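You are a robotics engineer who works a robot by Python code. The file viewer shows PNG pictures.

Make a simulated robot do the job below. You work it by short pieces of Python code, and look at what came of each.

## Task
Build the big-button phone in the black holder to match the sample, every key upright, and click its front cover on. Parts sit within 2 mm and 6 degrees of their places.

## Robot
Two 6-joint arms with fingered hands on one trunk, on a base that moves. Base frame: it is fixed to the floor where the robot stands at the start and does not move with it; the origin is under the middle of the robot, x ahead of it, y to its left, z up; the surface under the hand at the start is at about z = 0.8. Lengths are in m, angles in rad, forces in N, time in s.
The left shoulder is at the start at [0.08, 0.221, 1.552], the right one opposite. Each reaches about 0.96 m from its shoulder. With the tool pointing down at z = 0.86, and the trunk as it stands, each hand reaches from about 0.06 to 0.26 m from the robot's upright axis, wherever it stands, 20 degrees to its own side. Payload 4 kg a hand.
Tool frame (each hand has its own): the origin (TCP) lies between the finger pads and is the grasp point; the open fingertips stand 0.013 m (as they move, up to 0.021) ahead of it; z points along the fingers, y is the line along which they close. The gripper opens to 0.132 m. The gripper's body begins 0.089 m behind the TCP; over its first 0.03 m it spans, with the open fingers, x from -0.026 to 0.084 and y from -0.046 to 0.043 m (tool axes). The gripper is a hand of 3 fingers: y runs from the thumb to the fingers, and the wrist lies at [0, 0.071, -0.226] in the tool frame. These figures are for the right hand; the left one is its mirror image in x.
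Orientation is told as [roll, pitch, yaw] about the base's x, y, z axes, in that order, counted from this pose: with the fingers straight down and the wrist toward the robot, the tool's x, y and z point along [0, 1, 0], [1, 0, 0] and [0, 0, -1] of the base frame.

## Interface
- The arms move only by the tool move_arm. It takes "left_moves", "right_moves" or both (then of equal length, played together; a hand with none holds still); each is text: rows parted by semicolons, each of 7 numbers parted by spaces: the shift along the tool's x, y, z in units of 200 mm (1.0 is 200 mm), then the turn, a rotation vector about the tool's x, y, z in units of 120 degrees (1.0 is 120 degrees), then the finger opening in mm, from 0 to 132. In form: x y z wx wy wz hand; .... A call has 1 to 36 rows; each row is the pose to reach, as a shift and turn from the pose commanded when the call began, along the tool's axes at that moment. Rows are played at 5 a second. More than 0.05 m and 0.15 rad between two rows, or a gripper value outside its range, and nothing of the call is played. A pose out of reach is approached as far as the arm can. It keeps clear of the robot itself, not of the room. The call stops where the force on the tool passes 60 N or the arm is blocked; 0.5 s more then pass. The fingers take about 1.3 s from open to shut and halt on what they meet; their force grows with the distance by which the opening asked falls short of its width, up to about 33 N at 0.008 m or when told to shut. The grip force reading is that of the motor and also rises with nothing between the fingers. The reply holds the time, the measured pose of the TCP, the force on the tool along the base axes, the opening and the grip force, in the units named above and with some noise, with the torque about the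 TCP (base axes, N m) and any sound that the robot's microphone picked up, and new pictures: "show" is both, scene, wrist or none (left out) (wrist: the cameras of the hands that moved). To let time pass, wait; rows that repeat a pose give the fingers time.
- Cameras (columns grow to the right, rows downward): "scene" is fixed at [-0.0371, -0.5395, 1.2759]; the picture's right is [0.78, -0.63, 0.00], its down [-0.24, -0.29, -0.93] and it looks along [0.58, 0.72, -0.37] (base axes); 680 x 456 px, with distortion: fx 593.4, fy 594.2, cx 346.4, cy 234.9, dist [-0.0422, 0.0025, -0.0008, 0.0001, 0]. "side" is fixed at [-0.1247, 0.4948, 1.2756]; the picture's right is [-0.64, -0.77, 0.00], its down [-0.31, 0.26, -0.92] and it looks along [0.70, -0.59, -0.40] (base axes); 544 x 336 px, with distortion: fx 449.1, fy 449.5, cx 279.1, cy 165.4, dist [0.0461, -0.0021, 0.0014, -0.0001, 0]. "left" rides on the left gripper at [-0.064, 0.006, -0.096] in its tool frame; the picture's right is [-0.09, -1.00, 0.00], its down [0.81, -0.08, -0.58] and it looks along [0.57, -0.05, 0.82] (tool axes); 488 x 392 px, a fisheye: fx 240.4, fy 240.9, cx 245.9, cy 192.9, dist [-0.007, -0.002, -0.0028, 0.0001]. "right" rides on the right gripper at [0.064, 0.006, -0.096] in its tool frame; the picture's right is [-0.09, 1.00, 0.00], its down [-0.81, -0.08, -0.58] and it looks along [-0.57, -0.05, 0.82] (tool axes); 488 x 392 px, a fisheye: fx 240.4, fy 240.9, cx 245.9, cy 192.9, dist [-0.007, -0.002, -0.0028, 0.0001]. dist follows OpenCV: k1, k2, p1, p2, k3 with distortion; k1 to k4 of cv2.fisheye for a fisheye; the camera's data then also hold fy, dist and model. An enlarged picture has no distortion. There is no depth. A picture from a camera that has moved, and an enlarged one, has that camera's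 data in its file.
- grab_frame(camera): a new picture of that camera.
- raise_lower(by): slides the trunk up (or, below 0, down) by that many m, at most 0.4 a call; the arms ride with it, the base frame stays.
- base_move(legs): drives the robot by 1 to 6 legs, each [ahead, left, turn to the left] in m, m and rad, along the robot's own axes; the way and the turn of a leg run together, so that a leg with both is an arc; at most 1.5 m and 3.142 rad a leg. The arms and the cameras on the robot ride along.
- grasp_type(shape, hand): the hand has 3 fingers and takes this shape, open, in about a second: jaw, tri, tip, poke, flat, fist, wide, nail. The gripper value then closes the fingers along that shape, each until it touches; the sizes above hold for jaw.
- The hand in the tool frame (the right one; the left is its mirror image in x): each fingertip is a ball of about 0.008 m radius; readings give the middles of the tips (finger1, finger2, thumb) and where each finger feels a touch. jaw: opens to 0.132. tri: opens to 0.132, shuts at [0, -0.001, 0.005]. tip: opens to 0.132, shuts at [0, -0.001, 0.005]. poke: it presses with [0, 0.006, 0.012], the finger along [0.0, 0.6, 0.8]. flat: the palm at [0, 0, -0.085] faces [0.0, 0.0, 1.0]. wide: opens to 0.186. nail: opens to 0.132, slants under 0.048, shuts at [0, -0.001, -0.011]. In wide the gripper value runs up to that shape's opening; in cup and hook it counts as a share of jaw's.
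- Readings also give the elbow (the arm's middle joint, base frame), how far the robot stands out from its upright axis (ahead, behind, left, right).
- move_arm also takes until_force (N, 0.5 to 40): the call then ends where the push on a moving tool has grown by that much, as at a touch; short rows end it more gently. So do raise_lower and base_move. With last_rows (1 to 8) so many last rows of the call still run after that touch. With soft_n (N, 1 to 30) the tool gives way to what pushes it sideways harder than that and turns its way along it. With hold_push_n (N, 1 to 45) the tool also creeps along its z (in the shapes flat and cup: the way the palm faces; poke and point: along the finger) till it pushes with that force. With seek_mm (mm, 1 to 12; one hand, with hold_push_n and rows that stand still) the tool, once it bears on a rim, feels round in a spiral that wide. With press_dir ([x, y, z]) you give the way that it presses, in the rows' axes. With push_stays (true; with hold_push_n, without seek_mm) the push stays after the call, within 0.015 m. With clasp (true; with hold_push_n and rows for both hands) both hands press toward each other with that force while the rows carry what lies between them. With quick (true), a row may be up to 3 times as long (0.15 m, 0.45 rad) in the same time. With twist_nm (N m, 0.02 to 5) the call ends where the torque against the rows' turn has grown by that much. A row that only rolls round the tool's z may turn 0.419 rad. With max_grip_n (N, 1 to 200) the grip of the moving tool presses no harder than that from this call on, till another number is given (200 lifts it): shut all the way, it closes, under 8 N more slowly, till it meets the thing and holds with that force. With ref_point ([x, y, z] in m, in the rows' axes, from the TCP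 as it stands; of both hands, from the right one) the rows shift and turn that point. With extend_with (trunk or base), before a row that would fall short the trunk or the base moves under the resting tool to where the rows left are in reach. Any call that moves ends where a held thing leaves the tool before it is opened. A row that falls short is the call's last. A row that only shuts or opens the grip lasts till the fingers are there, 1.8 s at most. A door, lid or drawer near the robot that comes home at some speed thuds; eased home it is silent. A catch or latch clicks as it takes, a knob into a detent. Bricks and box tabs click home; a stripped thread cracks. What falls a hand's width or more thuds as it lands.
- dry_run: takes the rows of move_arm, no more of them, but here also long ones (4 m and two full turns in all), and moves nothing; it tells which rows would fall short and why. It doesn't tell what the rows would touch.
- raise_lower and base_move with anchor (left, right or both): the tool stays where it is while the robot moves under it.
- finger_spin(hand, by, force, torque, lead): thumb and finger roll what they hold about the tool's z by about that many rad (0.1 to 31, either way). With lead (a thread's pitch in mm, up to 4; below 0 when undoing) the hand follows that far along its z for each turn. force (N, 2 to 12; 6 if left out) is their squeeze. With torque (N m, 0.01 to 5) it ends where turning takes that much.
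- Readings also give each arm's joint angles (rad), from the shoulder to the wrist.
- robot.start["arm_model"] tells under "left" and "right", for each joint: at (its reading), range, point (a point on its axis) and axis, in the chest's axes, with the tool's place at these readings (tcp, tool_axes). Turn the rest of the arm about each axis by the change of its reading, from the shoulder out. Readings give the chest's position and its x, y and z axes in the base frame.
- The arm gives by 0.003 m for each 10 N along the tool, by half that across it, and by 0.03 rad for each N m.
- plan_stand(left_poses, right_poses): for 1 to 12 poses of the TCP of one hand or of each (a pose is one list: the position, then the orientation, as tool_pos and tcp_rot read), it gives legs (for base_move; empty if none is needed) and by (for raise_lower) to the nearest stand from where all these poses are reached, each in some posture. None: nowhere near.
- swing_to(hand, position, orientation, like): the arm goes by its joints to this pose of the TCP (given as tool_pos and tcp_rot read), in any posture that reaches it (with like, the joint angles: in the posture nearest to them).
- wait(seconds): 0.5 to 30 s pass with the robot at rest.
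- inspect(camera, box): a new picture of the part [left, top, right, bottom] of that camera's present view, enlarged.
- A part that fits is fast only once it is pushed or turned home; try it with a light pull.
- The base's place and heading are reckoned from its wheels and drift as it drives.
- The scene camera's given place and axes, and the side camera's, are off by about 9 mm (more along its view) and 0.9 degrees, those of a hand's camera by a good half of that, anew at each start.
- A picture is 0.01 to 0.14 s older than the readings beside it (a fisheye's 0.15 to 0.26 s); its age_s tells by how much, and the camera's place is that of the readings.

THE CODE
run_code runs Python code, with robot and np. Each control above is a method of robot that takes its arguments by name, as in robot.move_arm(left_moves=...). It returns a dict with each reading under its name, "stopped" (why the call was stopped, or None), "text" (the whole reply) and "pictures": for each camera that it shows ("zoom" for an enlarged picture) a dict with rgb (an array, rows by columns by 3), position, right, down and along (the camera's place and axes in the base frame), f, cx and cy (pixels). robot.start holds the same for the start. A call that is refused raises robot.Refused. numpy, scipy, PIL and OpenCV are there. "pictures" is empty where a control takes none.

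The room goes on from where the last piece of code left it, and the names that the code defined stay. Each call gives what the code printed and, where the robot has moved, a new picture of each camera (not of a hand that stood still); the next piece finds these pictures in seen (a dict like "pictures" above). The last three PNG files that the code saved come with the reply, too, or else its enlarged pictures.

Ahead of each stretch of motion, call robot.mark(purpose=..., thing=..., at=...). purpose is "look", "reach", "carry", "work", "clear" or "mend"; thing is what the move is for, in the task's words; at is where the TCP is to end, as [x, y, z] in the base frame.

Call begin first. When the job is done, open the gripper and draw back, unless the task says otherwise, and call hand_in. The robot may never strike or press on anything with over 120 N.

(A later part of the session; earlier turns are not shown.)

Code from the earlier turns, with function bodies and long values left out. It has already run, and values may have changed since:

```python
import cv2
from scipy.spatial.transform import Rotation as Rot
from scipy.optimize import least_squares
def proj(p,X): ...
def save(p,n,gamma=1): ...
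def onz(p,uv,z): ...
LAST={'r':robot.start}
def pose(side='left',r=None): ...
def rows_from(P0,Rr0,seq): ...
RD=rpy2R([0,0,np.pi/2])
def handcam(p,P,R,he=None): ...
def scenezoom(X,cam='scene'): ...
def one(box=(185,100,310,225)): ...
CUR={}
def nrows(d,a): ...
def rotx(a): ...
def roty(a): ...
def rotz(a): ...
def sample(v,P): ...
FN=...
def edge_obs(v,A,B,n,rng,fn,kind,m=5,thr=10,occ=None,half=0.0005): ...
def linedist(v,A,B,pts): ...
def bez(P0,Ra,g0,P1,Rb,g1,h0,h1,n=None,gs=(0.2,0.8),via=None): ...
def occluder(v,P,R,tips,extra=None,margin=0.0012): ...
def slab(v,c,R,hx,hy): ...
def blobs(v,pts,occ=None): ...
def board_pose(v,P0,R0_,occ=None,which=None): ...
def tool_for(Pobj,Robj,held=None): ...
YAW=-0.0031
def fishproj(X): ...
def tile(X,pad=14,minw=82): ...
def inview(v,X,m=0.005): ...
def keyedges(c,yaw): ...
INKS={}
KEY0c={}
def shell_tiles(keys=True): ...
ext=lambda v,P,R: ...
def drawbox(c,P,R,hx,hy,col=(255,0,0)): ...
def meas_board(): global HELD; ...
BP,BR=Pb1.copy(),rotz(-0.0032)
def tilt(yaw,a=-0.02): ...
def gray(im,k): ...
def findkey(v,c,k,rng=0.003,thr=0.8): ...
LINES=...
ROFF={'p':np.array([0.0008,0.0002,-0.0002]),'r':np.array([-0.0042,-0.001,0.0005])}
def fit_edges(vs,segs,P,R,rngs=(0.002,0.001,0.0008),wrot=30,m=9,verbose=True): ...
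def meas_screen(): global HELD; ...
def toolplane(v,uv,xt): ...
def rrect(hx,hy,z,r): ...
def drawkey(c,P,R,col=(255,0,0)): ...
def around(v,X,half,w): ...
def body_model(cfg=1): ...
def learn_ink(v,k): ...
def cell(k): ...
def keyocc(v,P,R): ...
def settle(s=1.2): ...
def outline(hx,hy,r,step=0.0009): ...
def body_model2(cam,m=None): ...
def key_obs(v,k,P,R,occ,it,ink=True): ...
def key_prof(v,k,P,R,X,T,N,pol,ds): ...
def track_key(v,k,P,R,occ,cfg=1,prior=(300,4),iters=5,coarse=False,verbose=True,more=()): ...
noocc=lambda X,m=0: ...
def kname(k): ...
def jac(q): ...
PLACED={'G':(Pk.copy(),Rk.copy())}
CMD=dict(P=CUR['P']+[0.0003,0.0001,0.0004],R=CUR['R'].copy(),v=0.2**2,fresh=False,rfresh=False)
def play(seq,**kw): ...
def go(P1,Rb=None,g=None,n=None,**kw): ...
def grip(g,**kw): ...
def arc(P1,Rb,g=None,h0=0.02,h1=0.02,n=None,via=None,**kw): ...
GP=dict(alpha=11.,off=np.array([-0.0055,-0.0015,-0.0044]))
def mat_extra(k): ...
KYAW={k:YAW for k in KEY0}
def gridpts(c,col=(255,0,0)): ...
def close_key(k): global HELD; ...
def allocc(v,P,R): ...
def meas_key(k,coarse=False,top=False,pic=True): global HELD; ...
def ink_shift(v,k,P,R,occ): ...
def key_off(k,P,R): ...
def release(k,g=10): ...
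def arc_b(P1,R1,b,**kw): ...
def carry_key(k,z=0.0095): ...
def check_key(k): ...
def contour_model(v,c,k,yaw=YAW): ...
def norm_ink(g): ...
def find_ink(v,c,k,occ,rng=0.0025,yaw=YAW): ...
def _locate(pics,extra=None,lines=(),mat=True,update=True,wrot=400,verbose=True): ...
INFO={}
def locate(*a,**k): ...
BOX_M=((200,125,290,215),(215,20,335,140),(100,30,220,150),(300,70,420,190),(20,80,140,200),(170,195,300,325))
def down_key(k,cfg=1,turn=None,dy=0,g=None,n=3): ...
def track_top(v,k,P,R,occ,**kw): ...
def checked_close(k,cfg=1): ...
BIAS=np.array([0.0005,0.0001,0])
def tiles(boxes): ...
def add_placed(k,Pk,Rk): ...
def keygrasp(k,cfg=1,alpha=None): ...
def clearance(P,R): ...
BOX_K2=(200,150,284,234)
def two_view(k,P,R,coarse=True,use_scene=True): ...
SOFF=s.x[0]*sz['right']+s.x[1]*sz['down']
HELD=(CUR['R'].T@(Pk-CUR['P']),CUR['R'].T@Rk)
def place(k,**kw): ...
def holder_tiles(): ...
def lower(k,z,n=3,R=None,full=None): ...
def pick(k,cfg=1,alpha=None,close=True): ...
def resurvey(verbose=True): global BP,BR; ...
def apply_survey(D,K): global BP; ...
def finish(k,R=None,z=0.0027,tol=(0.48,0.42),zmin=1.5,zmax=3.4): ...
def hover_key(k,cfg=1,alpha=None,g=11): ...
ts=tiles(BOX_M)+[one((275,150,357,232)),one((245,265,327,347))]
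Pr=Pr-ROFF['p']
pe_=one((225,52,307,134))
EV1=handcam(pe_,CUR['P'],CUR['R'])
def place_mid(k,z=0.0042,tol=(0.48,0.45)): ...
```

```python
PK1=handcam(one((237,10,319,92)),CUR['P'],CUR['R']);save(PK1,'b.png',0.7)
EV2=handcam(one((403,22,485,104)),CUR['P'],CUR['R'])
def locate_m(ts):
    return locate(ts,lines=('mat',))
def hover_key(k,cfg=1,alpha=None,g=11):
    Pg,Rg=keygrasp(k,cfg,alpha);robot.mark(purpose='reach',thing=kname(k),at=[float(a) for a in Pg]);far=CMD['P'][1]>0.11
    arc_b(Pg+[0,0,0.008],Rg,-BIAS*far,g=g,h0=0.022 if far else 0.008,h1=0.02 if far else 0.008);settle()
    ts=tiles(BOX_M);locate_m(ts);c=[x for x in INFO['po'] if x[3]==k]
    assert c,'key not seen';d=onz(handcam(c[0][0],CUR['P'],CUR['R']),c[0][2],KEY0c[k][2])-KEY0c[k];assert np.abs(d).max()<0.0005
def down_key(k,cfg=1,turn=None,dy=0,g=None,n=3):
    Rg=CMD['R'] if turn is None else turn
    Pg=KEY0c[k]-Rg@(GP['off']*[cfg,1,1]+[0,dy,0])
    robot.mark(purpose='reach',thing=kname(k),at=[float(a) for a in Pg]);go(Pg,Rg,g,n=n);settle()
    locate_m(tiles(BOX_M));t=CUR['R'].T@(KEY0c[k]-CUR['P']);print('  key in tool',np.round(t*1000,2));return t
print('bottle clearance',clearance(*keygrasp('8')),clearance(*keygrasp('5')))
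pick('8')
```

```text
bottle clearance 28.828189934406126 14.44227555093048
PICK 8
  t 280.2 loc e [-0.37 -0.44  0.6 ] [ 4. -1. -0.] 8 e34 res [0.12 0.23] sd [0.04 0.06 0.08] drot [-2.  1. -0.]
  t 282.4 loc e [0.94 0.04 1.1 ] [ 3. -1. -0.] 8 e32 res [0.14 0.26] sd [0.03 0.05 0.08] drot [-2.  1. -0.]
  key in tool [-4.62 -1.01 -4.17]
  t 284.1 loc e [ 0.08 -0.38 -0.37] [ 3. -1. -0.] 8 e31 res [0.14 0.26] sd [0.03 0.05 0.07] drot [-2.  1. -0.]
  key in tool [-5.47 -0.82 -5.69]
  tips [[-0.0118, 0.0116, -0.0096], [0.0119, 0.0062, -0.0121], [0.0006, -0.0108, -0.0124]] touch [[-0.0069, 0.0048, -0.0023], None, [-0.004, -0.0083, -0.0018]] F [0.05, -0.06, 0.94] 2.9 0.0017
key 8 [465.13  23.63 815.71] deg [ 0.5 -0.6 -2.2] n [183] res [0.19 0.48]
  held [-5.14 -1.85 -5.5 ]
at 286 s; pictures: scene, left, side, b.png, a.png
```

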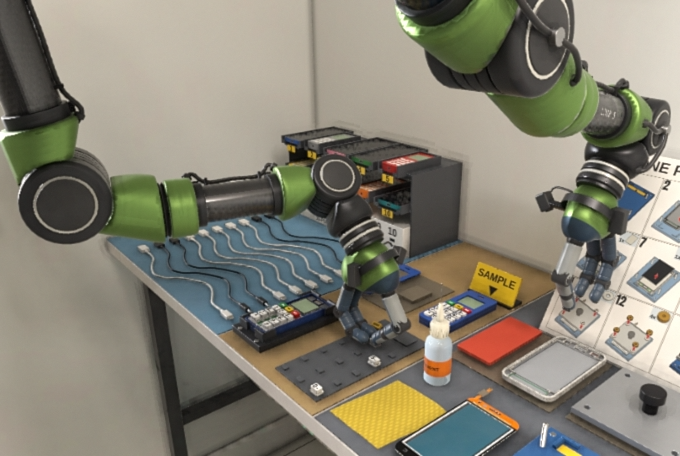

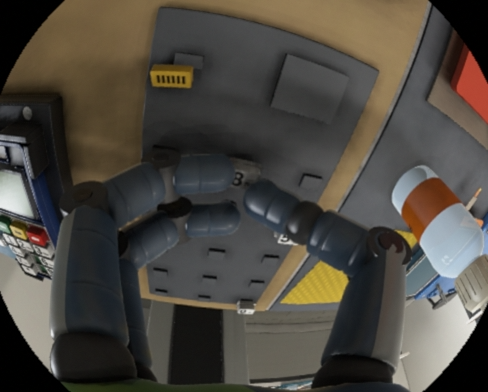

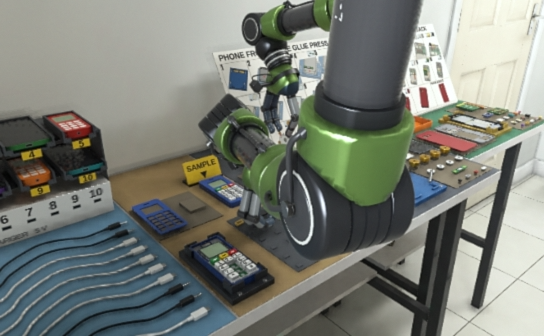

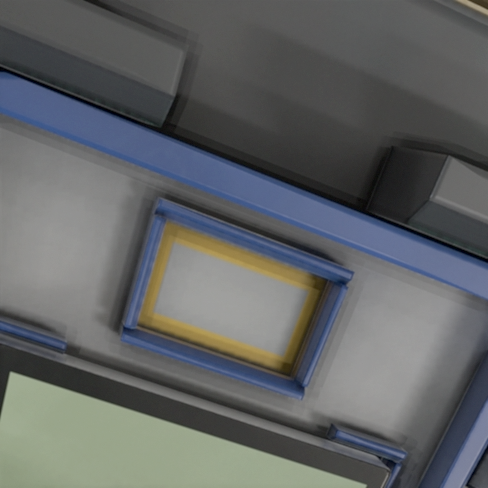

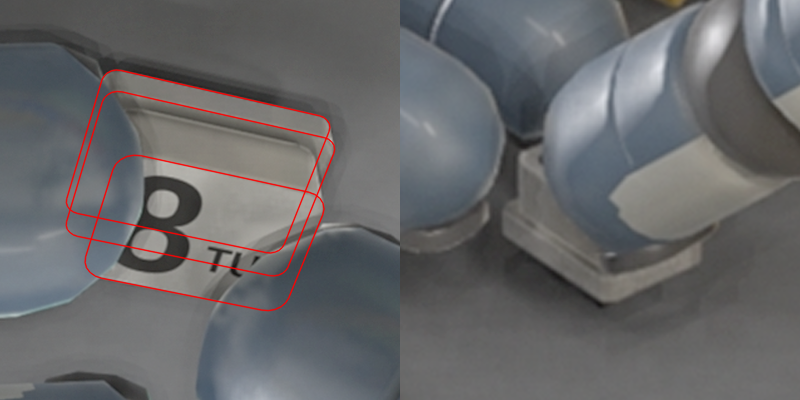

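```python
EV3=handcam(one((132,30,214,112)),CUR['P'],CUR['R'])
place_mid('8')
```

```text
t 290.2 loc e [ 0.24 -0.2  -0.59] [0. 2. 2.] 1,2,3,4,6,9,G,R,Y,d21 e22 res [0.18 0.65] sd [0.03 0.03 0.07] drot [-0.  1. -1.]
key 8 [369.17 161.22 840.34] deg [ 0.9 -3.4  0.2] n [174] res [0.13 0.3 ]
  held [-5.11 -1.8  -5.45] top off [ 0.2  -0.15  9.84] foot off [ 0.69 -0.03  9.86] deg [ 0.9 -3.4  0.3]
  turning by [ 0.9 -3.4  0.3]
  cmd [-0.44  0.04 -5.48]
  t 292.3 loc e [-0.36  0.45 -0.6 ] [-2. -1. -5.] 1,2,3,4,6,G,R,Y,d21 e21 res [0.18 0.89] sd [0.03 0.04 0.08] drot [-1. -0. -1.]
  shift in hand [ 0.14 -0.21]
  held [-5.11 -1.8  -5.45] top off [-0.37  0.43  3.61] foot off [-0.36  0.42  3.61] deg [-0.1 -0.1 -0.3]
  OFF [-0.36  0.42  3.61] F [0.18, 0.2, 1.0]
  t 294.3 loc e [-0.19  0.15 -0.47] [-1. -1. -4.] 1,2,3,4,6,G,R,Y,d21 e21 res [0.2  0.94] sd [0.03 0.04 0.08] drot [-1.  0. -1.]
  placed 8 off [0.13 0.11 0.  ]
at 294 s; pictures: scene, left, side, a.png, k12.png
```

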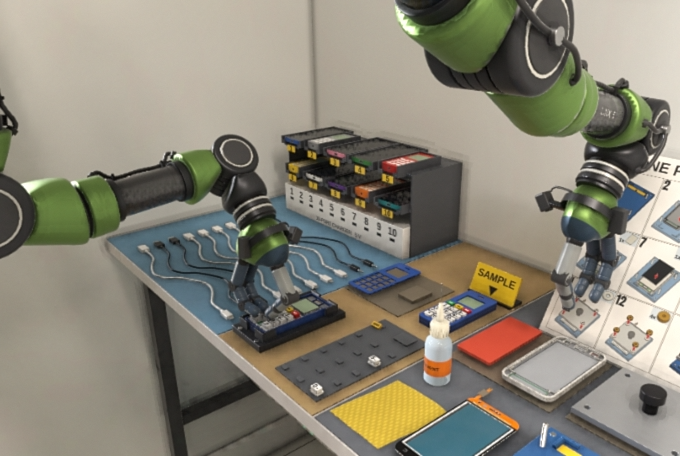

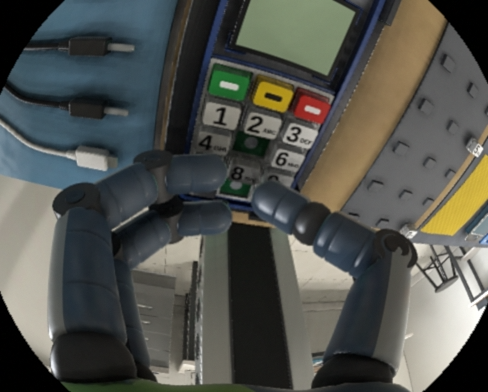

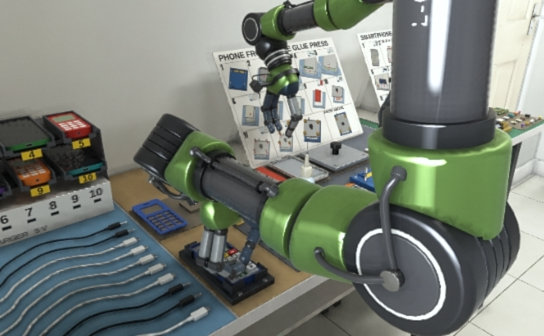

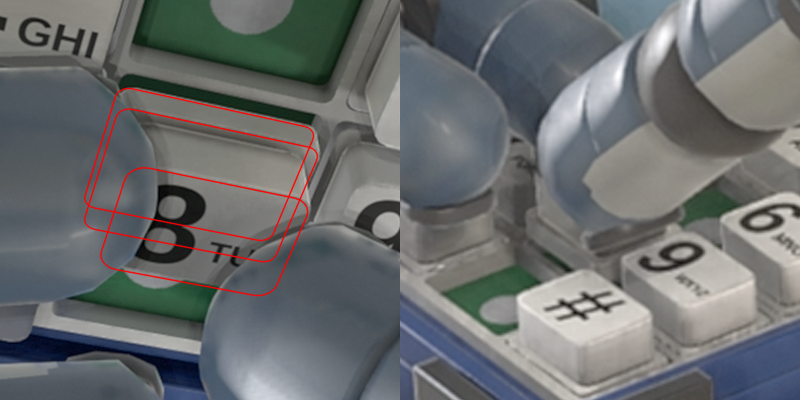

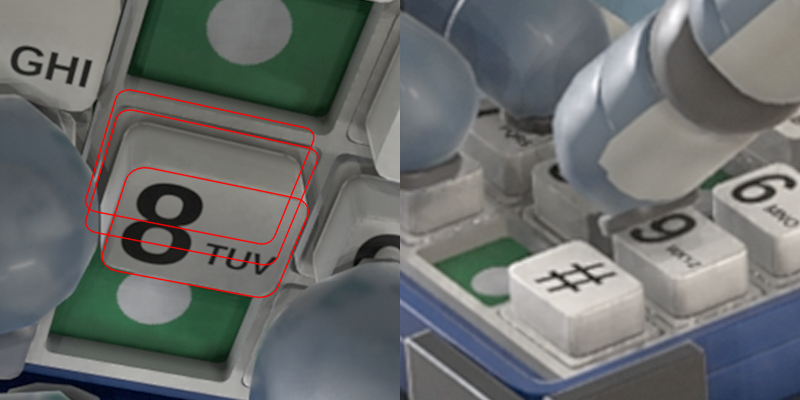

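```python
D,K=resurvey()
for k_,c in K.items():
    if np.abs(c-cell(k_)[0]).max()<0.0007: PLACED[k_]=(c,PLACED[k_][1]);INKS['P'+k_]=(c.copy(),None,k_)
pick('5')
```

```text
e26 res [0.08 0.24] sd [0.04 0.09 0.18] drot [ 3. -1. -0.]
domes [('21', (0.05, 0.08))]
keys {'8': (0.23, 0.15), 'G': (-0.32, 0.24), 'R': (-0.34, 0.05), 'Y': (-0.19, 0.12), '1': (-0.11, -0.12), '4': (-0.14, 0.18), '3': (-0.07, -0.06), '6': (-0.19, 0.27), '2': (-0.08, -0.16)}
PICK 5
  t 299.0 loc e [-0.37  0.78  0.86] [ 2. -1.  4.] 0,5 e28 res [0.14 0.36] sd [0.09 0.05 0.09] drot [-1.  0. -1.]
  t 301.1 loc e [ 0.66 -0.13  0.42] [ 2. -1.  3.] 0,5 e24 res [0.14 0.39] sd [0.09 0.04 0.09] drot [-1.  0.  0.]
  key in tool [-4.89 -0.95 -4.87]
  tips [[-0.0119, 0.0109, -0.0088], [0.0122, 0.0076, -0.0115], [0.0001, -0.0104, -0.0103]] touch [[-0.0074, 0.0066, -0.0017], None, [-0.0057, -0.0083, -0.0011]] F [0.27, 0.02, 0.65] 3.2 0.0002
key 5 [431.84 -13.32 815.82] deg [ 1.4 -0.1  0.9] n [157] res [0.19 0.43]
  held [-4.88 -1.67 -4.79]
at 303 s; pictures: scene, left, side, a.png
```

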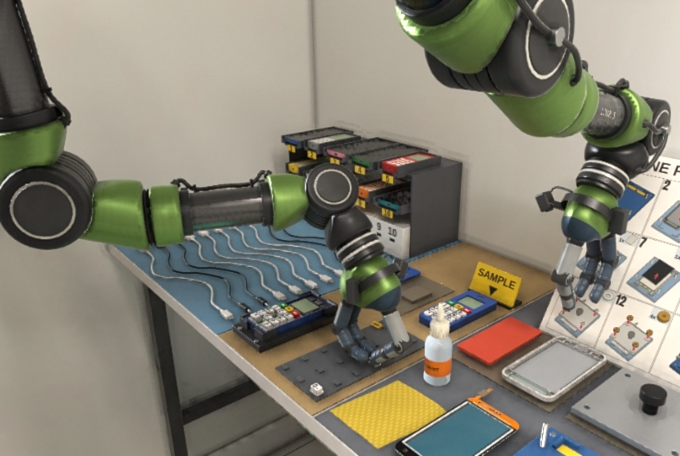

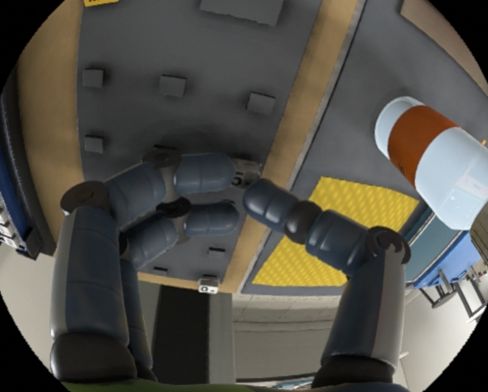

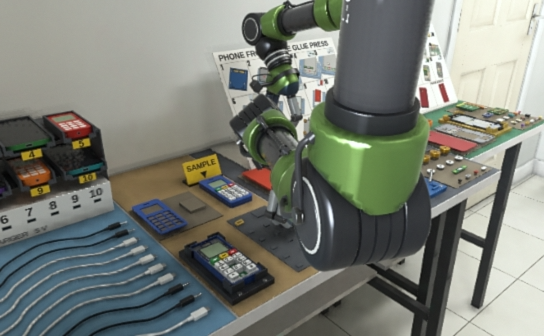

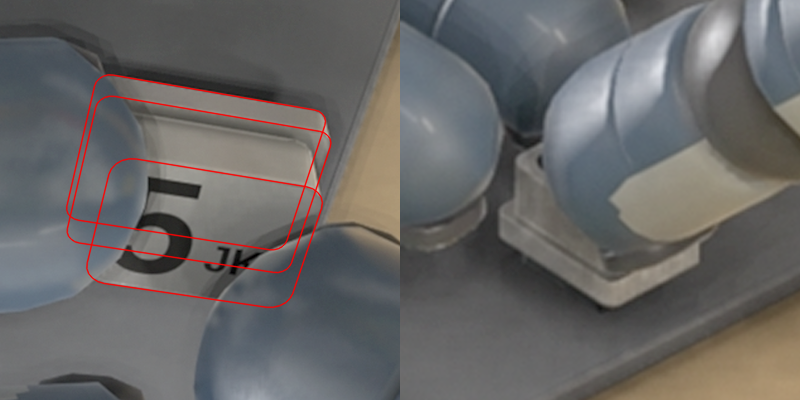

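```python
place_mid('5',z=0.0040)
```

```text
t 307.0 loc e [-0.08 -0.1  -0.93] [ 1. -0.  3.] 1,2,3,6,8,G,R,Y e28 res [0.11 0.28] sd [0.02 0.02 0.05] drot [ 0. -1. -0.]
key 5 [381.87 161.25 839.9 ] deg [ 0.5 -1.3  0.5] n [159] res [0.18 0.43]
  held [-4.87 -1.63 -4.63] top off [-0.1  -0.08  9.4 ] foot off [ 0.08 -0.    9.41] deg [ 0.5 -1.3  0.5]
  cmd [-0.05 -0.   -5.64]
  t 309.1 loc e [-0.62  0.01 -0.54] [ 2. -2.  2.] 1,2,3,8,G,R,Y e28 res [0.12 0.3 ] sd [0.02 0.02 0.05] drot [-0. -1. -2.]
  shift in hand [-0. -0.]
  held [-4.87 -1.63 -4.63] top off [-0.76 -0.04  3.46] foot off [-0.56  0.04  3.47] deg [ 0.6 -1.4  0.5]
  OFF [-0.62  0.01  3.46] F [-0.2, 0.01, 0.19]
  cmd [ 0.62 -0.    0.11]
  t 311.1 loc e [-0.05 -0.58 -0.63] [ 2. -2.  2.] 2,3,8,G,R,Y e28 res [0.12 0.31] sd [0.02 0.02 0.05] drot [-0. -1. -1.]
  shift in hand [-0.   -0.01]
  held [-4.87 -1.63 -4.63] top off [ 0.17 -0.63  3.26] foot off [ 0.37 -0.55  3.27] deg [ 0.6 -1.4  0.5]
  OFF [ 0.31 -0.58  3.26] F [0.1, 0.32, -0.15]
  cmd [-0.17  0.58  0.15]
  t 312.7 loc e [ 0.26 -0.24 -0.16] [ 2. -2.  1.] 1,2,3,8,G,R,Y e28 res [0.13 0.35] sd [0.02 0.02 0.05] drot [-0. -1. -2.]
  shift in hand [-0. -0.]
  held [-4.87 -1.63 -4.63] top off [0.29 0.11 3.69] foot off [0.48 0.19 3.69] deg [ 0.6 -1.4  0.5]
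  OFF [0.43 0.16 3.69] F [0.01, 0.05, 0.09]
  t 314.3 loc e [ 0.17 -0.2  -0.14] [ 2. -2.  2.] 1,2,3,8,G,R,Y e28 res [0.13 0.32] sd [0.02 0.02 0.05] drot [-0. -1. -1.]
  placed 5 off [-0.26  0.08  0.  ]
at 314 s; pictures: scene, left, side, a.png, k13.png
```

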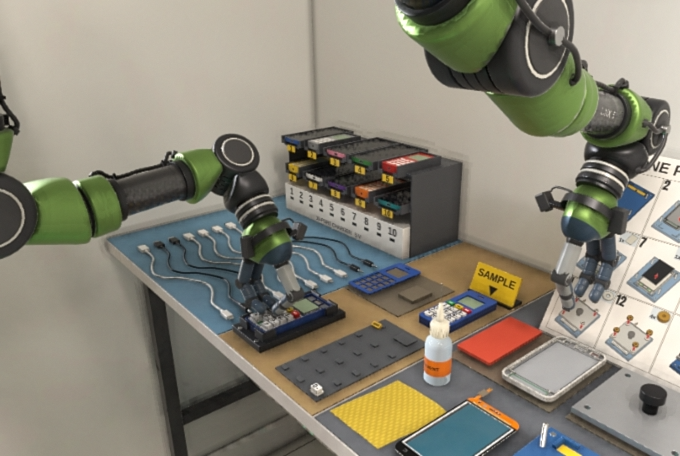

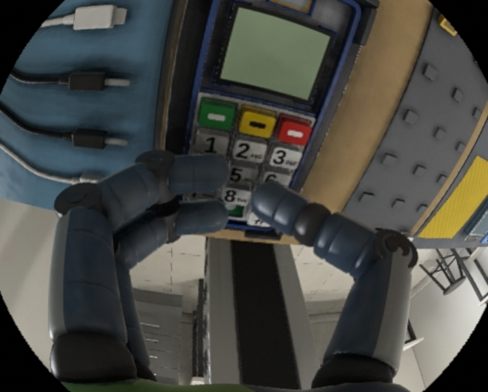

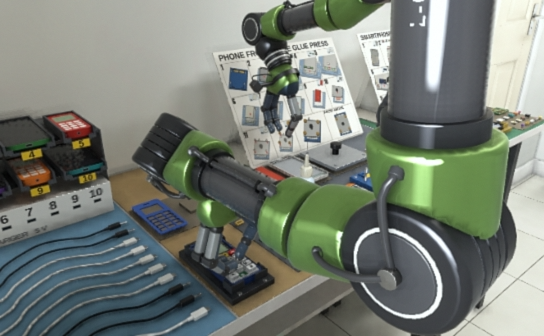

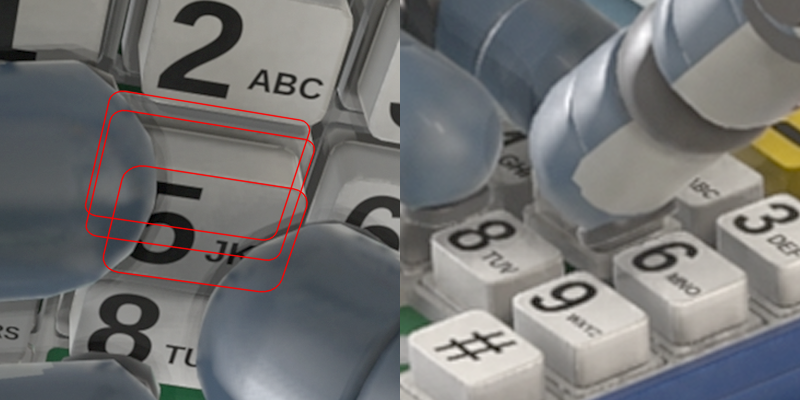

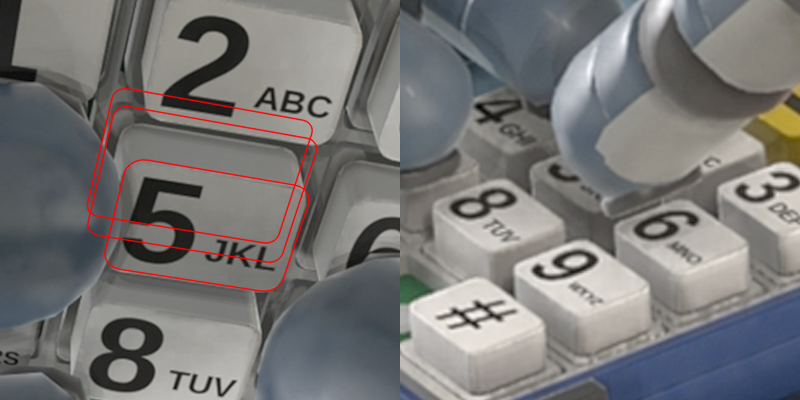

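```python
pick('0')
```

```text
PICK 0
  t 318.5 loc e [0.1  0.79 0.58] [-3. -2. -5.] 0 e20 res [0.1 0.3] sd [0.09 0.06 0.11] drot [-1. -0. -1.]
  t 320.6 loc e [-0.2   0.69 -0.07] [-3. -1. -4.] 0 e16 res [0.15 0.33] sd [0.1  0.06 0.12] drot [-1. -0. -1.]
  key in tool [-5.6  -1.9  -5.32]
  tips [[-0.0121, 0.0092, -0.0096], [0.0121, 0.0052, -0.0106], [0.0006, -0.0099, -0.0111]] touch [[-0.0072, 0.0053, -0.002], None, [-0.0045, -0.0071, -0.0009]] F [0.68, -0.35, 1.49] 2.7 0.0003
key 0 [331.39 -12.17 815.42] deg [0.2 0.2 0.9] n [113] res [0.22 0.44]
  held [-5.5  -1.71 -4.92]
at 322 s; pictures: scene, left, side, a.png
```

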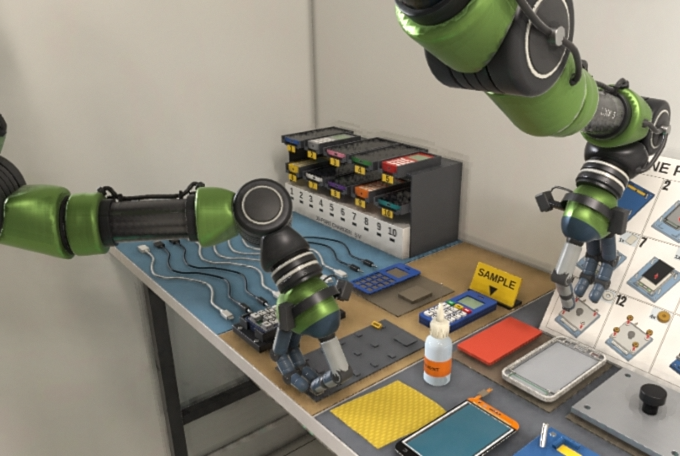

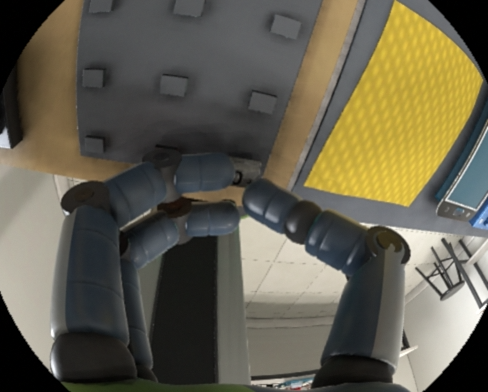

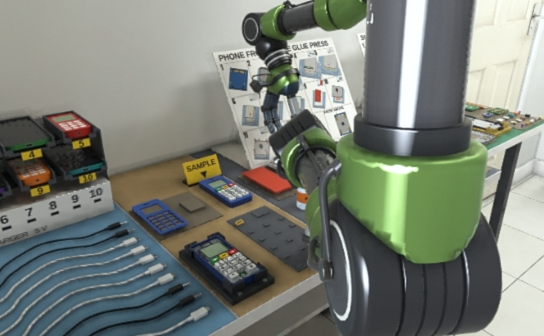

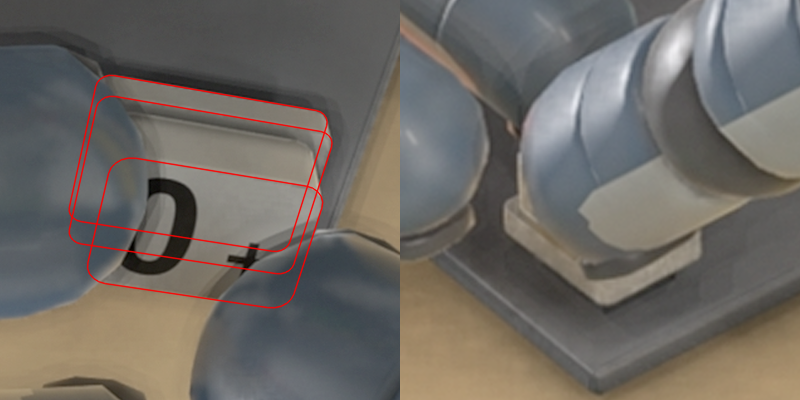

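```python
dz=scenezoom(np.array([0.385,0.161,0.828]),'side');save(dz,'b.png',0.7)
place_mid('0',z=0.0040)
```

```text
t 326.3 loc e [ 0.06 -0.69 -0.22] [ 1. -2.  3.] #,1,2,3,4,5,6,7,8,9,G,R,Y e14 res [0.21 1.  ] sd [0.02 0.03 0.08] drot [-1.  1. -0.]
key 0 [356.14 159.75 841.12] deg [ 6.7 -3.4 -0.2] n [122] res [0.16 0.28]
  held [-5.47 -2.71 -5.17] top off [ 0.17 -1.66 10.62] foot off [ 0.65 -0.71 10.69] deg [ 6.7 -3.4 -0.1]
  turning by [ 6.7 -3.4 -0.1]
  cmd [-0.46  0.86 -6.46]
  t 328.4 loc e [ 0.06 -0.26  0.72] [ 5.  4. -4.] #,2,3,4,5,6,7,8,9,G,R,Y e13 res [0.22 0.9 ] sd [0.02 0.03 0.06] drot [-0.  0.  1.]
  shift in hand [-0.02  0.28]
  held [-5.47 -2.71 -5.17] top off [ 0.08 -0.31  4.69] foot off [ 0.04 -0.27  4.69] deg [ 0.3  0.2 -0.2]
  OFF [ 0.05 -0.28  4.69] F [-0.29, 0.1, 0.42]
  t 330.2 loc e [ 0.17 -0.45  0.69] [ 4.  2. -1.] #,1,2,3,4,5,6,7,8,9,G,R,Y e13 res [0.39 1.16] sd [0.02 0.03 0.07] drot [-0.  1.  2.]
  placed 0 off [ 0.   -0.14  0.  ]
at 330 s; pictures: scene, left, side, b.png, a.png, k14.png
```

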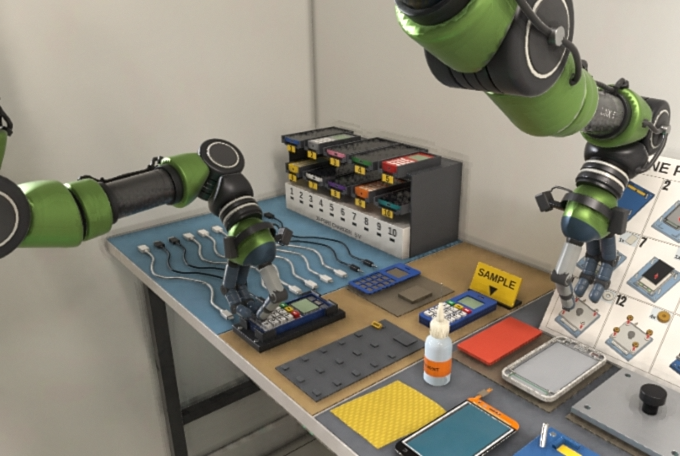

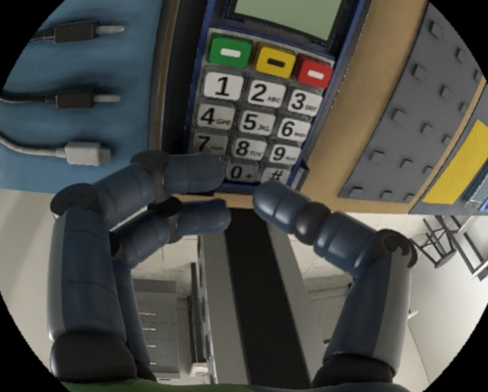

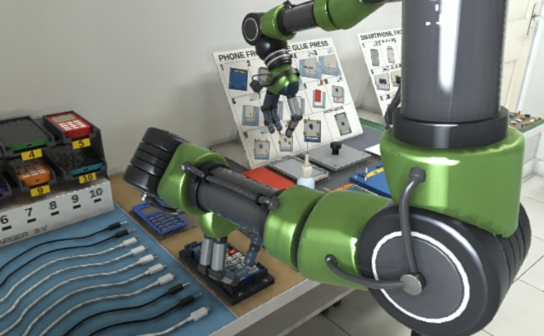

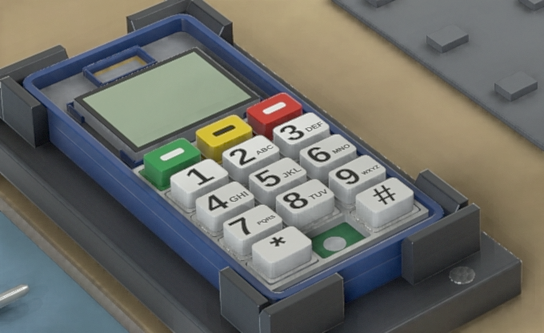

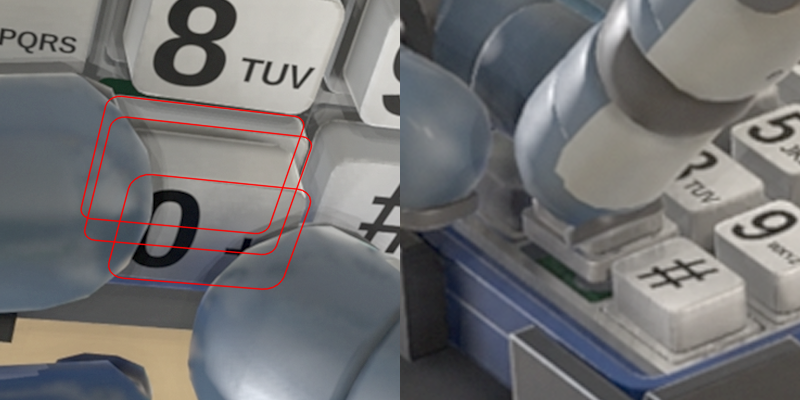

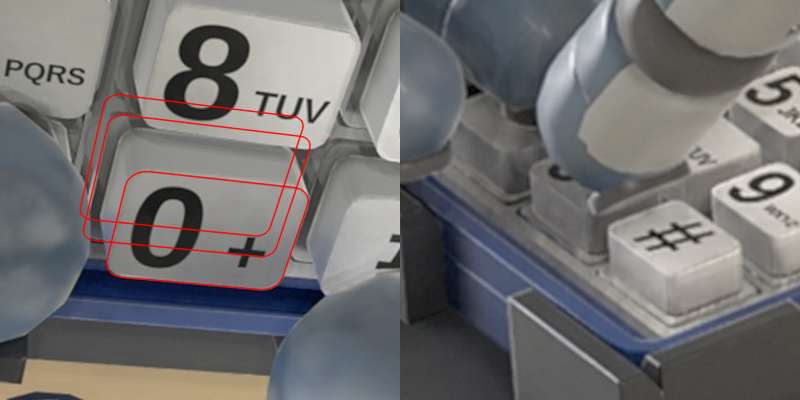

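```python
EC=np.array([0.502,0.062,0.8104])
ES=scenezoom(EC);ES=dict(ES);ES['position']=ES['position']+SOFF
ER=rotz(np.radians(4.7))@roty(np.radians(-31))
def drawear(c,P,R,hx=0.004,hy=0.008,h=0.004,col=(255,0,0)):
    for z in (0,-h): cv2.polylines(c['rgb'],[np.round(proj(c,P+rrect(hx,hy,z,0.0008)@R.T)*8).astype(np.int32)],True,col,1,cv2.LINE_AA,3)
ims=[];ims2=[]
for v in [EV1,EV3,EV2,ES]:
    c=around(v,EC-[0,0,0.002],0.013,400);ims2.append(c['rgb'].copy());drawear(c,EC,ER);ims.append(c['rgb'])
save(np.vstack([np.hstack(ims2),np.hstack(ims)]),'a.png')
print(FN.keys())
print(LINES['scr'])
```

```text
dict_keys(['green', 'dark', 'lum', 'yel', 'blue', 'max', 'r'])
[(array([0.4528, 0.1778, 0.8254]), array([0.4524, 0.1438, 0.8254]), array([ 0.9999, -0.0125,  0.0004]), 'lum', -1), (array([0.4228, 0.1781, 0.8254]), array([0.4224, 0.1442, 0.8254]), array([-0.9999,  0.0125, -0.0004]), 'lum', -1), (array([0.4509, 0.1798, 0.8254]), array([0.4248, 0.1801, 0.8254]), array([0.0125, 0.9999, 0.0002]), 'lum', -1), (array([0.4504, 0.1418, 0.8254]), array([0.4243, 0.1422, 0.8254]), array([-0.0125, -0.9999, -0.0002]), 'lum', -1)]
at 330 s; pictures: a.png
```

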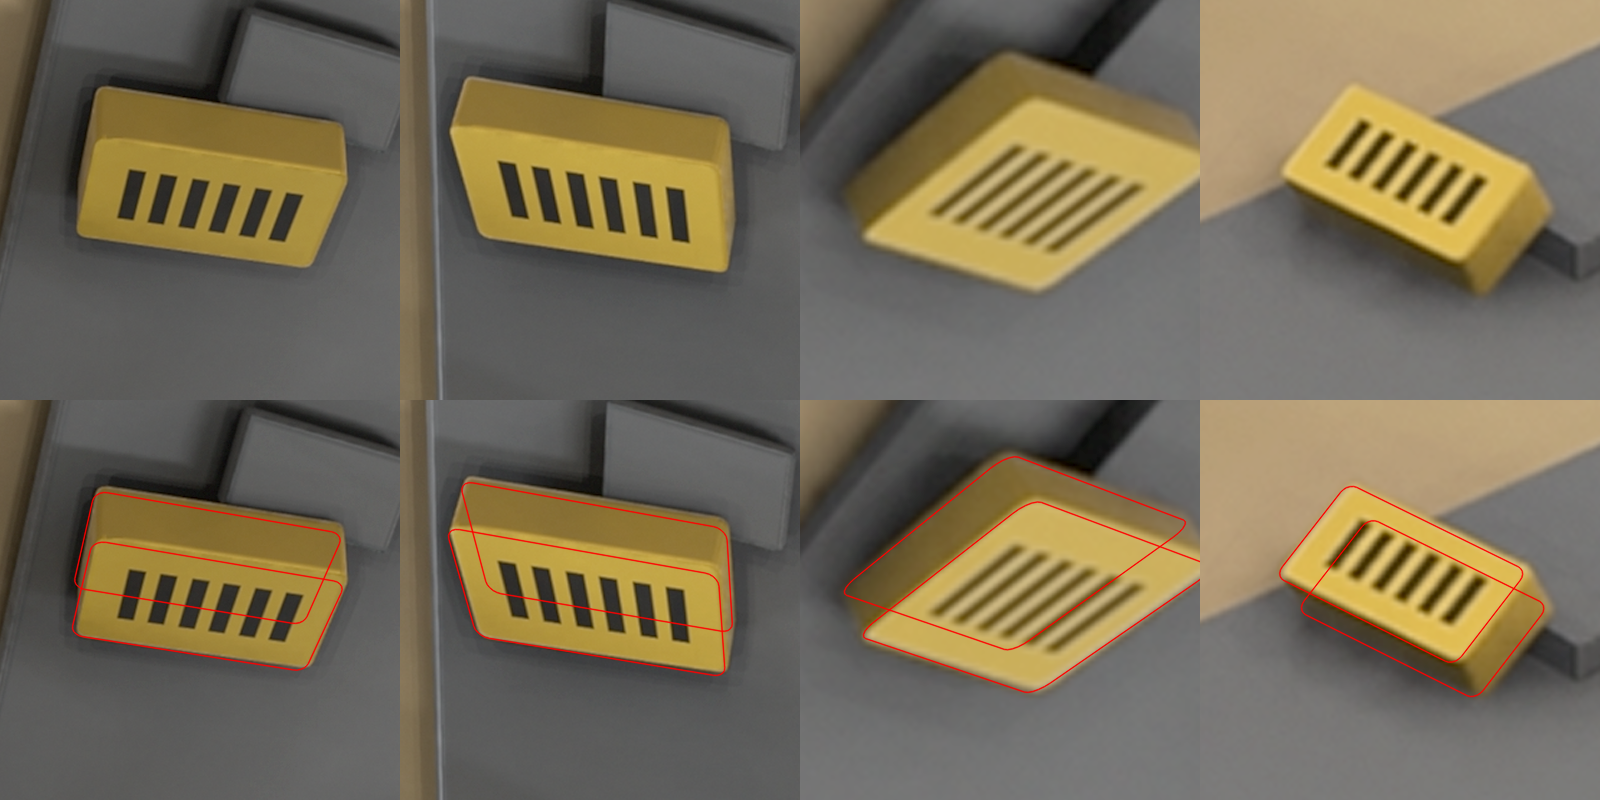

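```python
EM=dict(hx=0.004,hy=0.008,h=0.004,sl=0.002,sw=0.0005,sp=0.002)
FN['yelr']=lambda c:(c[...,0]-c[...,2])/(c.sum(-1)/3+30)*150
def ear_segs(M,cam):
    S=[];hx,hy,h=M['hx'],M['hy'],M['h'];A=np.array
    for i in range(6):
        y=(i-2.5)*M['sp']
        for s in (1,-1):
            S.append((A([M['sl']-0.0006,y+s*M['sw'],0]),A([-M['sl']+0.0006,y+s*M['sw'],0]),A([0,s,0.]),'r',1,3,0.0003))
            S.append((A([s*M['sl'],y+0.0001,0]),A([s*M['sl'],y-0.0001,0]),A([s,0,0.]),'r',1,1,0.0002))
    for s in (1,-1):
        z=-h if s*cam[0]>hx else 0
        S.append((A([s*hx,hy-0.0015,z]),A([s*hx,-hy+0.0015,z]),A([s,0,0.]),'yelr',-1,7,0.0004))
        z=-h if s*cam[1]>hy else 0
        S.append((A([hx-0.0014,s*hy,z]),A([-hx+0.0014,s*hy,z]),A([0,s,0.]),'yelr',-1,4,0.0004))
    return S
def ear_fit(vs,P,R,dims=False,rngs=(0.0007,0.0005,0.0004),prior=(100,2),verbose=True):
    global EM
    P0,R00=P.copy(),R.copy();keys=list(EM)
    for rng in rngs:
        lo=[]
        for v,occ in vs:
            cam=R.T@(v['position']-P)
            for j,(A,B,n,fn,kind,m,half) in enumerate(ear_segs(EM,cam)):
                o=edge_obs(v,P+R@A,P+R@B,R@n,rng,fn,kind,m=m,half=half,thr=6,occ=occ)
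                if o: lo.append((v,cam,j,o))
        def f(x):
            Pn,Rn=P+x[:3],Rot.from_rotvec(x[3:6]).as_matrix()@R;M={k:EM[k]+(x[6+i] if dims else 0) for i,k in enumerate(keys)};C={}
            r=[]
            for v,cam,j,o in lo:
                if id(v) not in C: C[id(v)]=ear_segs(M,cam)
                A,B=C[id(v)][j][:2];r.append(linedist(v,Pn+Rn@A,Pn+Rn@B,o))
            return np.concatenate(r+[Rot.from_matrix(Rn@R00.T).as_rotvec()*prior[1],(Pn-P0)*prior[0]])
        n=6+6*dims;s=least_squares(f,np.zeros(n),x_scale=([.001]*3+[.1]*3+[.001]*6)[:n],loss='cauchy',f_scale=0.6);P,R=P+s.x[:3],Rot.from_rotvec(s.x[3:6]).as_matrix()@R
        if dims: EM={k:EM[k]+s.x[6+i] for i,k in enumerate(keys)}
    if verbose: print('ear',np.round(P*1000,2),'zyx',np.round(Rot.from_matrix(R).as_euler('ZYX',degrees=True),1),'n',len(s.fun)-6,'res',np.round(np.percentile(np.abs(s.fun[:-6]),[50,90]),2))
    return P,R
EC,ER=ear_fit([(v,None) for v in [EV1,EV3,EV2,ES]],EC,ER,dims=True);print({k:round(x*1000,2) for k,x in EM.items()})
EC,ER=ear_fit([(v,None) for v in [EV1,EV3,EV2,ES]],EC,ER,dims=True);print({k:round(x*1000,2) for k,x in EM.items()})
for v in [EV1,EV3,EV2,ES]: ear_fit([(v,None)],EC,ER)
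print(np.round((EC+np.array([[sx*EM['hx'],sy*EM['hy'],z] for z in(0,-EM['h']) for sx in(1,-1) for sy in(1,-1)])@ER.T)*1000,2))
```

```text
ear [502.26  61.81 810.5 ] zyx [  5.5 -29.5   0.2] n 279 res [0.21 0.66]
{'hx': np.float64(4.06), 'hy': np.float64(8.04), 'h': np.float64(4.25), 'sl': np.float64(2.01), 'sw': np.float64(0.54), 'sp': np.float64(2.02)}
ear [502.26  61.81 810.5 ] zyx [  5.5 -29.5   0.2] n 280 res [0.21 0.66]
{'hx': np.float64(4.06), 'hy': np.float64(8.04), 'h': np.float64(4.26), 'sl': np.float64(2.01), 'sw': np.float64(0.54), 'sp': np.float64(2.02)}
ear [502.29  61.81 810.58] zyx [  5.4 -29.6   0.3] n 70 res [0.19 0.41]
ear [502.24  61.83 810.47] zyx [  5.6 -28.9   0.2] n 70 res [0.16 0.36]
ear [501.42  64.76 812.85] zyx [  5.3 -28.1   0.8] n 70 res [0.12 0.43]
ear [501.87  61.27 810.92] zyx [  5.9 -31.3  -0.9] n 70 res [0.15 0.47]
[[504.98  70.16 812.52]
 [506.56  54.15 812.47]
 [497.95  69.47 808.53]
 [499.53  53.47 808.48]
 [507.07  70.37 808.81]
 [508.65  54.36 808.76]
 [500.04  69.69 804.81]
 [501.61  53.68 804.77]]
at 330 s; pictures: none, as the robot has not moved
```

```python
PC=np.array([0.463,0.1607,0.8208])
PS=scenezoom(PC);PS=dict(PS);PS['position']=PS['position']+SOFF
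def ortho(v,c,hx,hy,s=0.00005):
    xs=np.arange(hx,-hx,-s);ys=np.arange(hy,-hy,-s);X=np.stack(np.broadcast_arrays(xs[:,None],ys[None],0),-1)@rotz(YAW).T+c
    return np.ascontiguousarray(np.clip(255*(sample(v,X)/255.)**.7,0,255).astype(np.uint8))
def gridded(im,hx,hy,s=0.00005,step=0.002):
    im=im.copy()
    for x in np.arange(-0.05,0.0501,step):
        r=int(round((hx-x)/s));c=int(round((hy-x)/s))
        if 0<=r<im.shape[0]: im[r,::6]=(255,0,0) if abs(x)>1e-6 else (0,255,0)
        if 0<=c<im.shape[1]: im[::6,c]=(255,0,0) if abs(x)>1e-6 else (0,255,0)
    return im
print(PK1['position'])
ims=[gridded(ortho(PK1,np.r_[PC[:2],z],0.011,0.018),0.011,0.018) for z in (0.8208,0.8233)]
ims2=[gridded(ortho(PS,np.r_[PC[:2],z],0.011,0.018),0.011,0.018) for z in (0.8208,0.8233)]
save(np.vstack([np.hstack(ims),np.hstack(ims2)]),'a.png')
```

```text
[0.4722 0.1854 0.9174]
at 330 s; pictures: a.png
```

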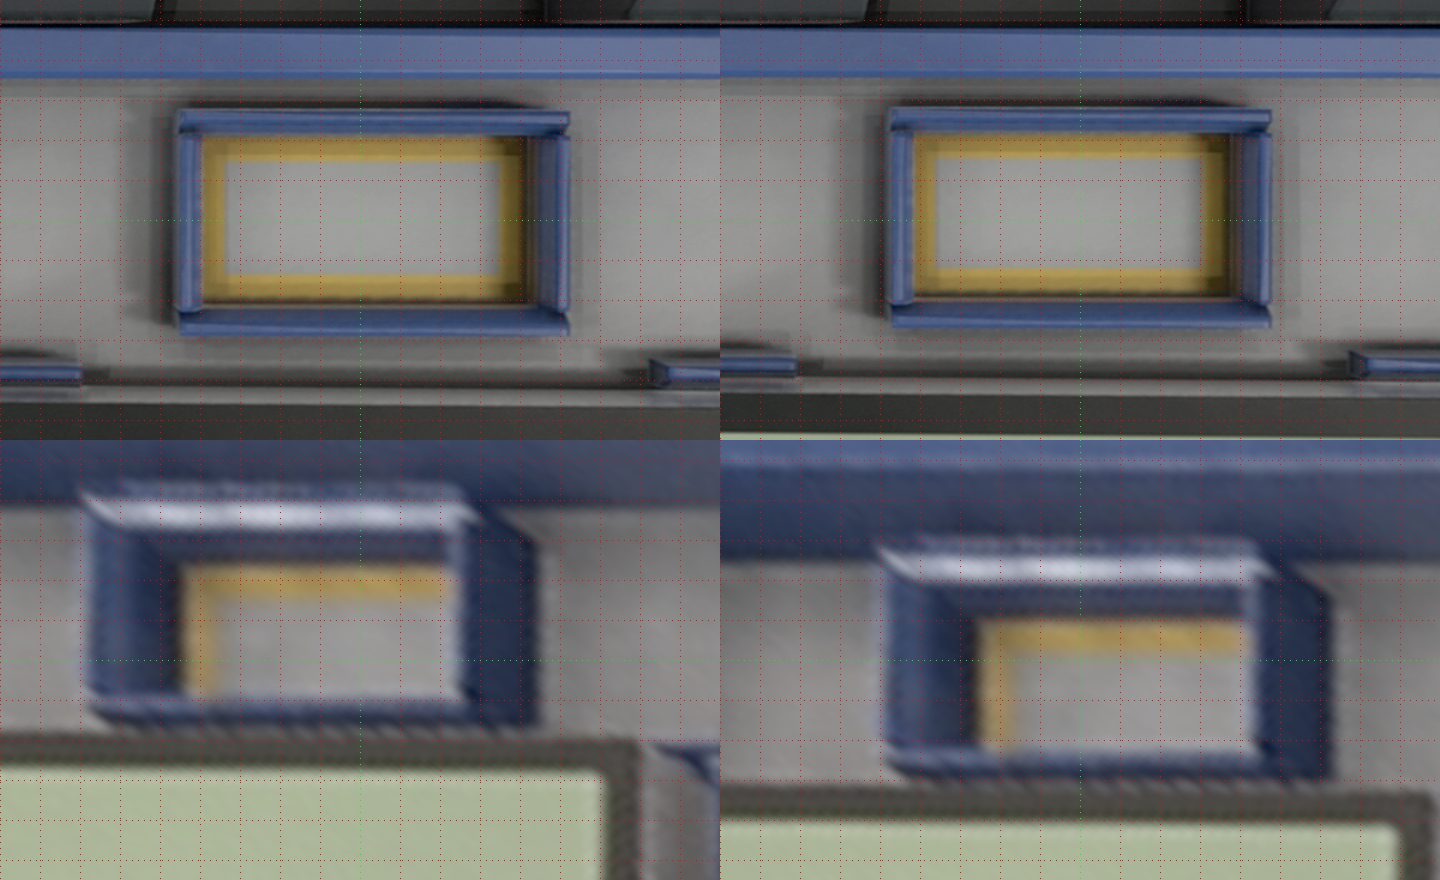

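```python
PC=np.array([0.46313,0.16072,0.8208])
EM.update(hx=0.00404,hy=0.00803,h=0.0042,sl=0.002,sp=0.00201)
def ear_grasp():
    yw=Rot.from_matrix(ER).as_euler('ZYX')[0]
    R=rotz(yw)@roty(np.radians(-7))@rotz(np.radians(8))@rotx(np.radians(-2))@RD
    F=EC+ER@[0,0,-0.0021]+rotz(yw)@[0.0008,0,0.0005]
    return F-R@np.array([-0.0058,-0.0010,-0.0023]),R,F
Pg,Rg,EF=ear_grasp();print(Pg,EF,clearance(Pg,Rg))
d=robot.dry_run(left_moves=rows_from(CMD['P'],CMD['R'],[(Pg+[0,0,0.008],Rg,13)]));print(d['text'][:300])
robot.mark(purpose='reach',thing='earpiece',at=[float(a) for a in Pg])
arc_b(Pg+[0,0,0.009],Rg,-BIAS,g=13,h0=0.022,h1=0.026);settle()
def ear_look(held=False,scene=True):
    global EC,ER
    v=handcam(one(BOX_K2),CUR['P'],CUR['R']);tips=LAST['r']['left_fingertips'];occ=occluder(v,CUR['P'],CUR['R'],tips,margin=0.0004)
    return v,occ
ts=tiles(BOX_M)
try: locate(ts,lines=('mat',))
except AssertionError as e: print(e)
v,occ=ear_look();P_,R_=ear_fit([(v,occ)],EC,ER,rngs=(0.0009,0.0006,0.0004),prior=(300,10))
sz=scenezoom(EC);c1=around(v,EC,0.015,480);drawear(c1,EC,ER);c2=around(sz,EC,0.022,480);save(np.hstack([c1['rgb'],c2['rgb']]),'a.png')
```

```text
[0.4986 0.0616 0.8061] [0.5041 0.062  0.8092] 68.16651542390952
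every row is in reach
left fingertips at the last pose, as now bent (base frame): [[0.506, 0.079, 0.824], [0.483, 0.07, 0.822], [0.501, 0.047, 0.825]]
  t 335.0 loc e [-0.5  -0.19  0.34] [3. 1. 2.] 0 e21 res [0.05 0.24] sd [0.08 0.07 0.14] drot [-0.  0.  1.]
ear [502.47  61.99 811.95] zyx [  5.5 -29.5   0.3] n 61 res [0.21 1.07]
at 335 s; pictures: scene, left, side, a.png
```

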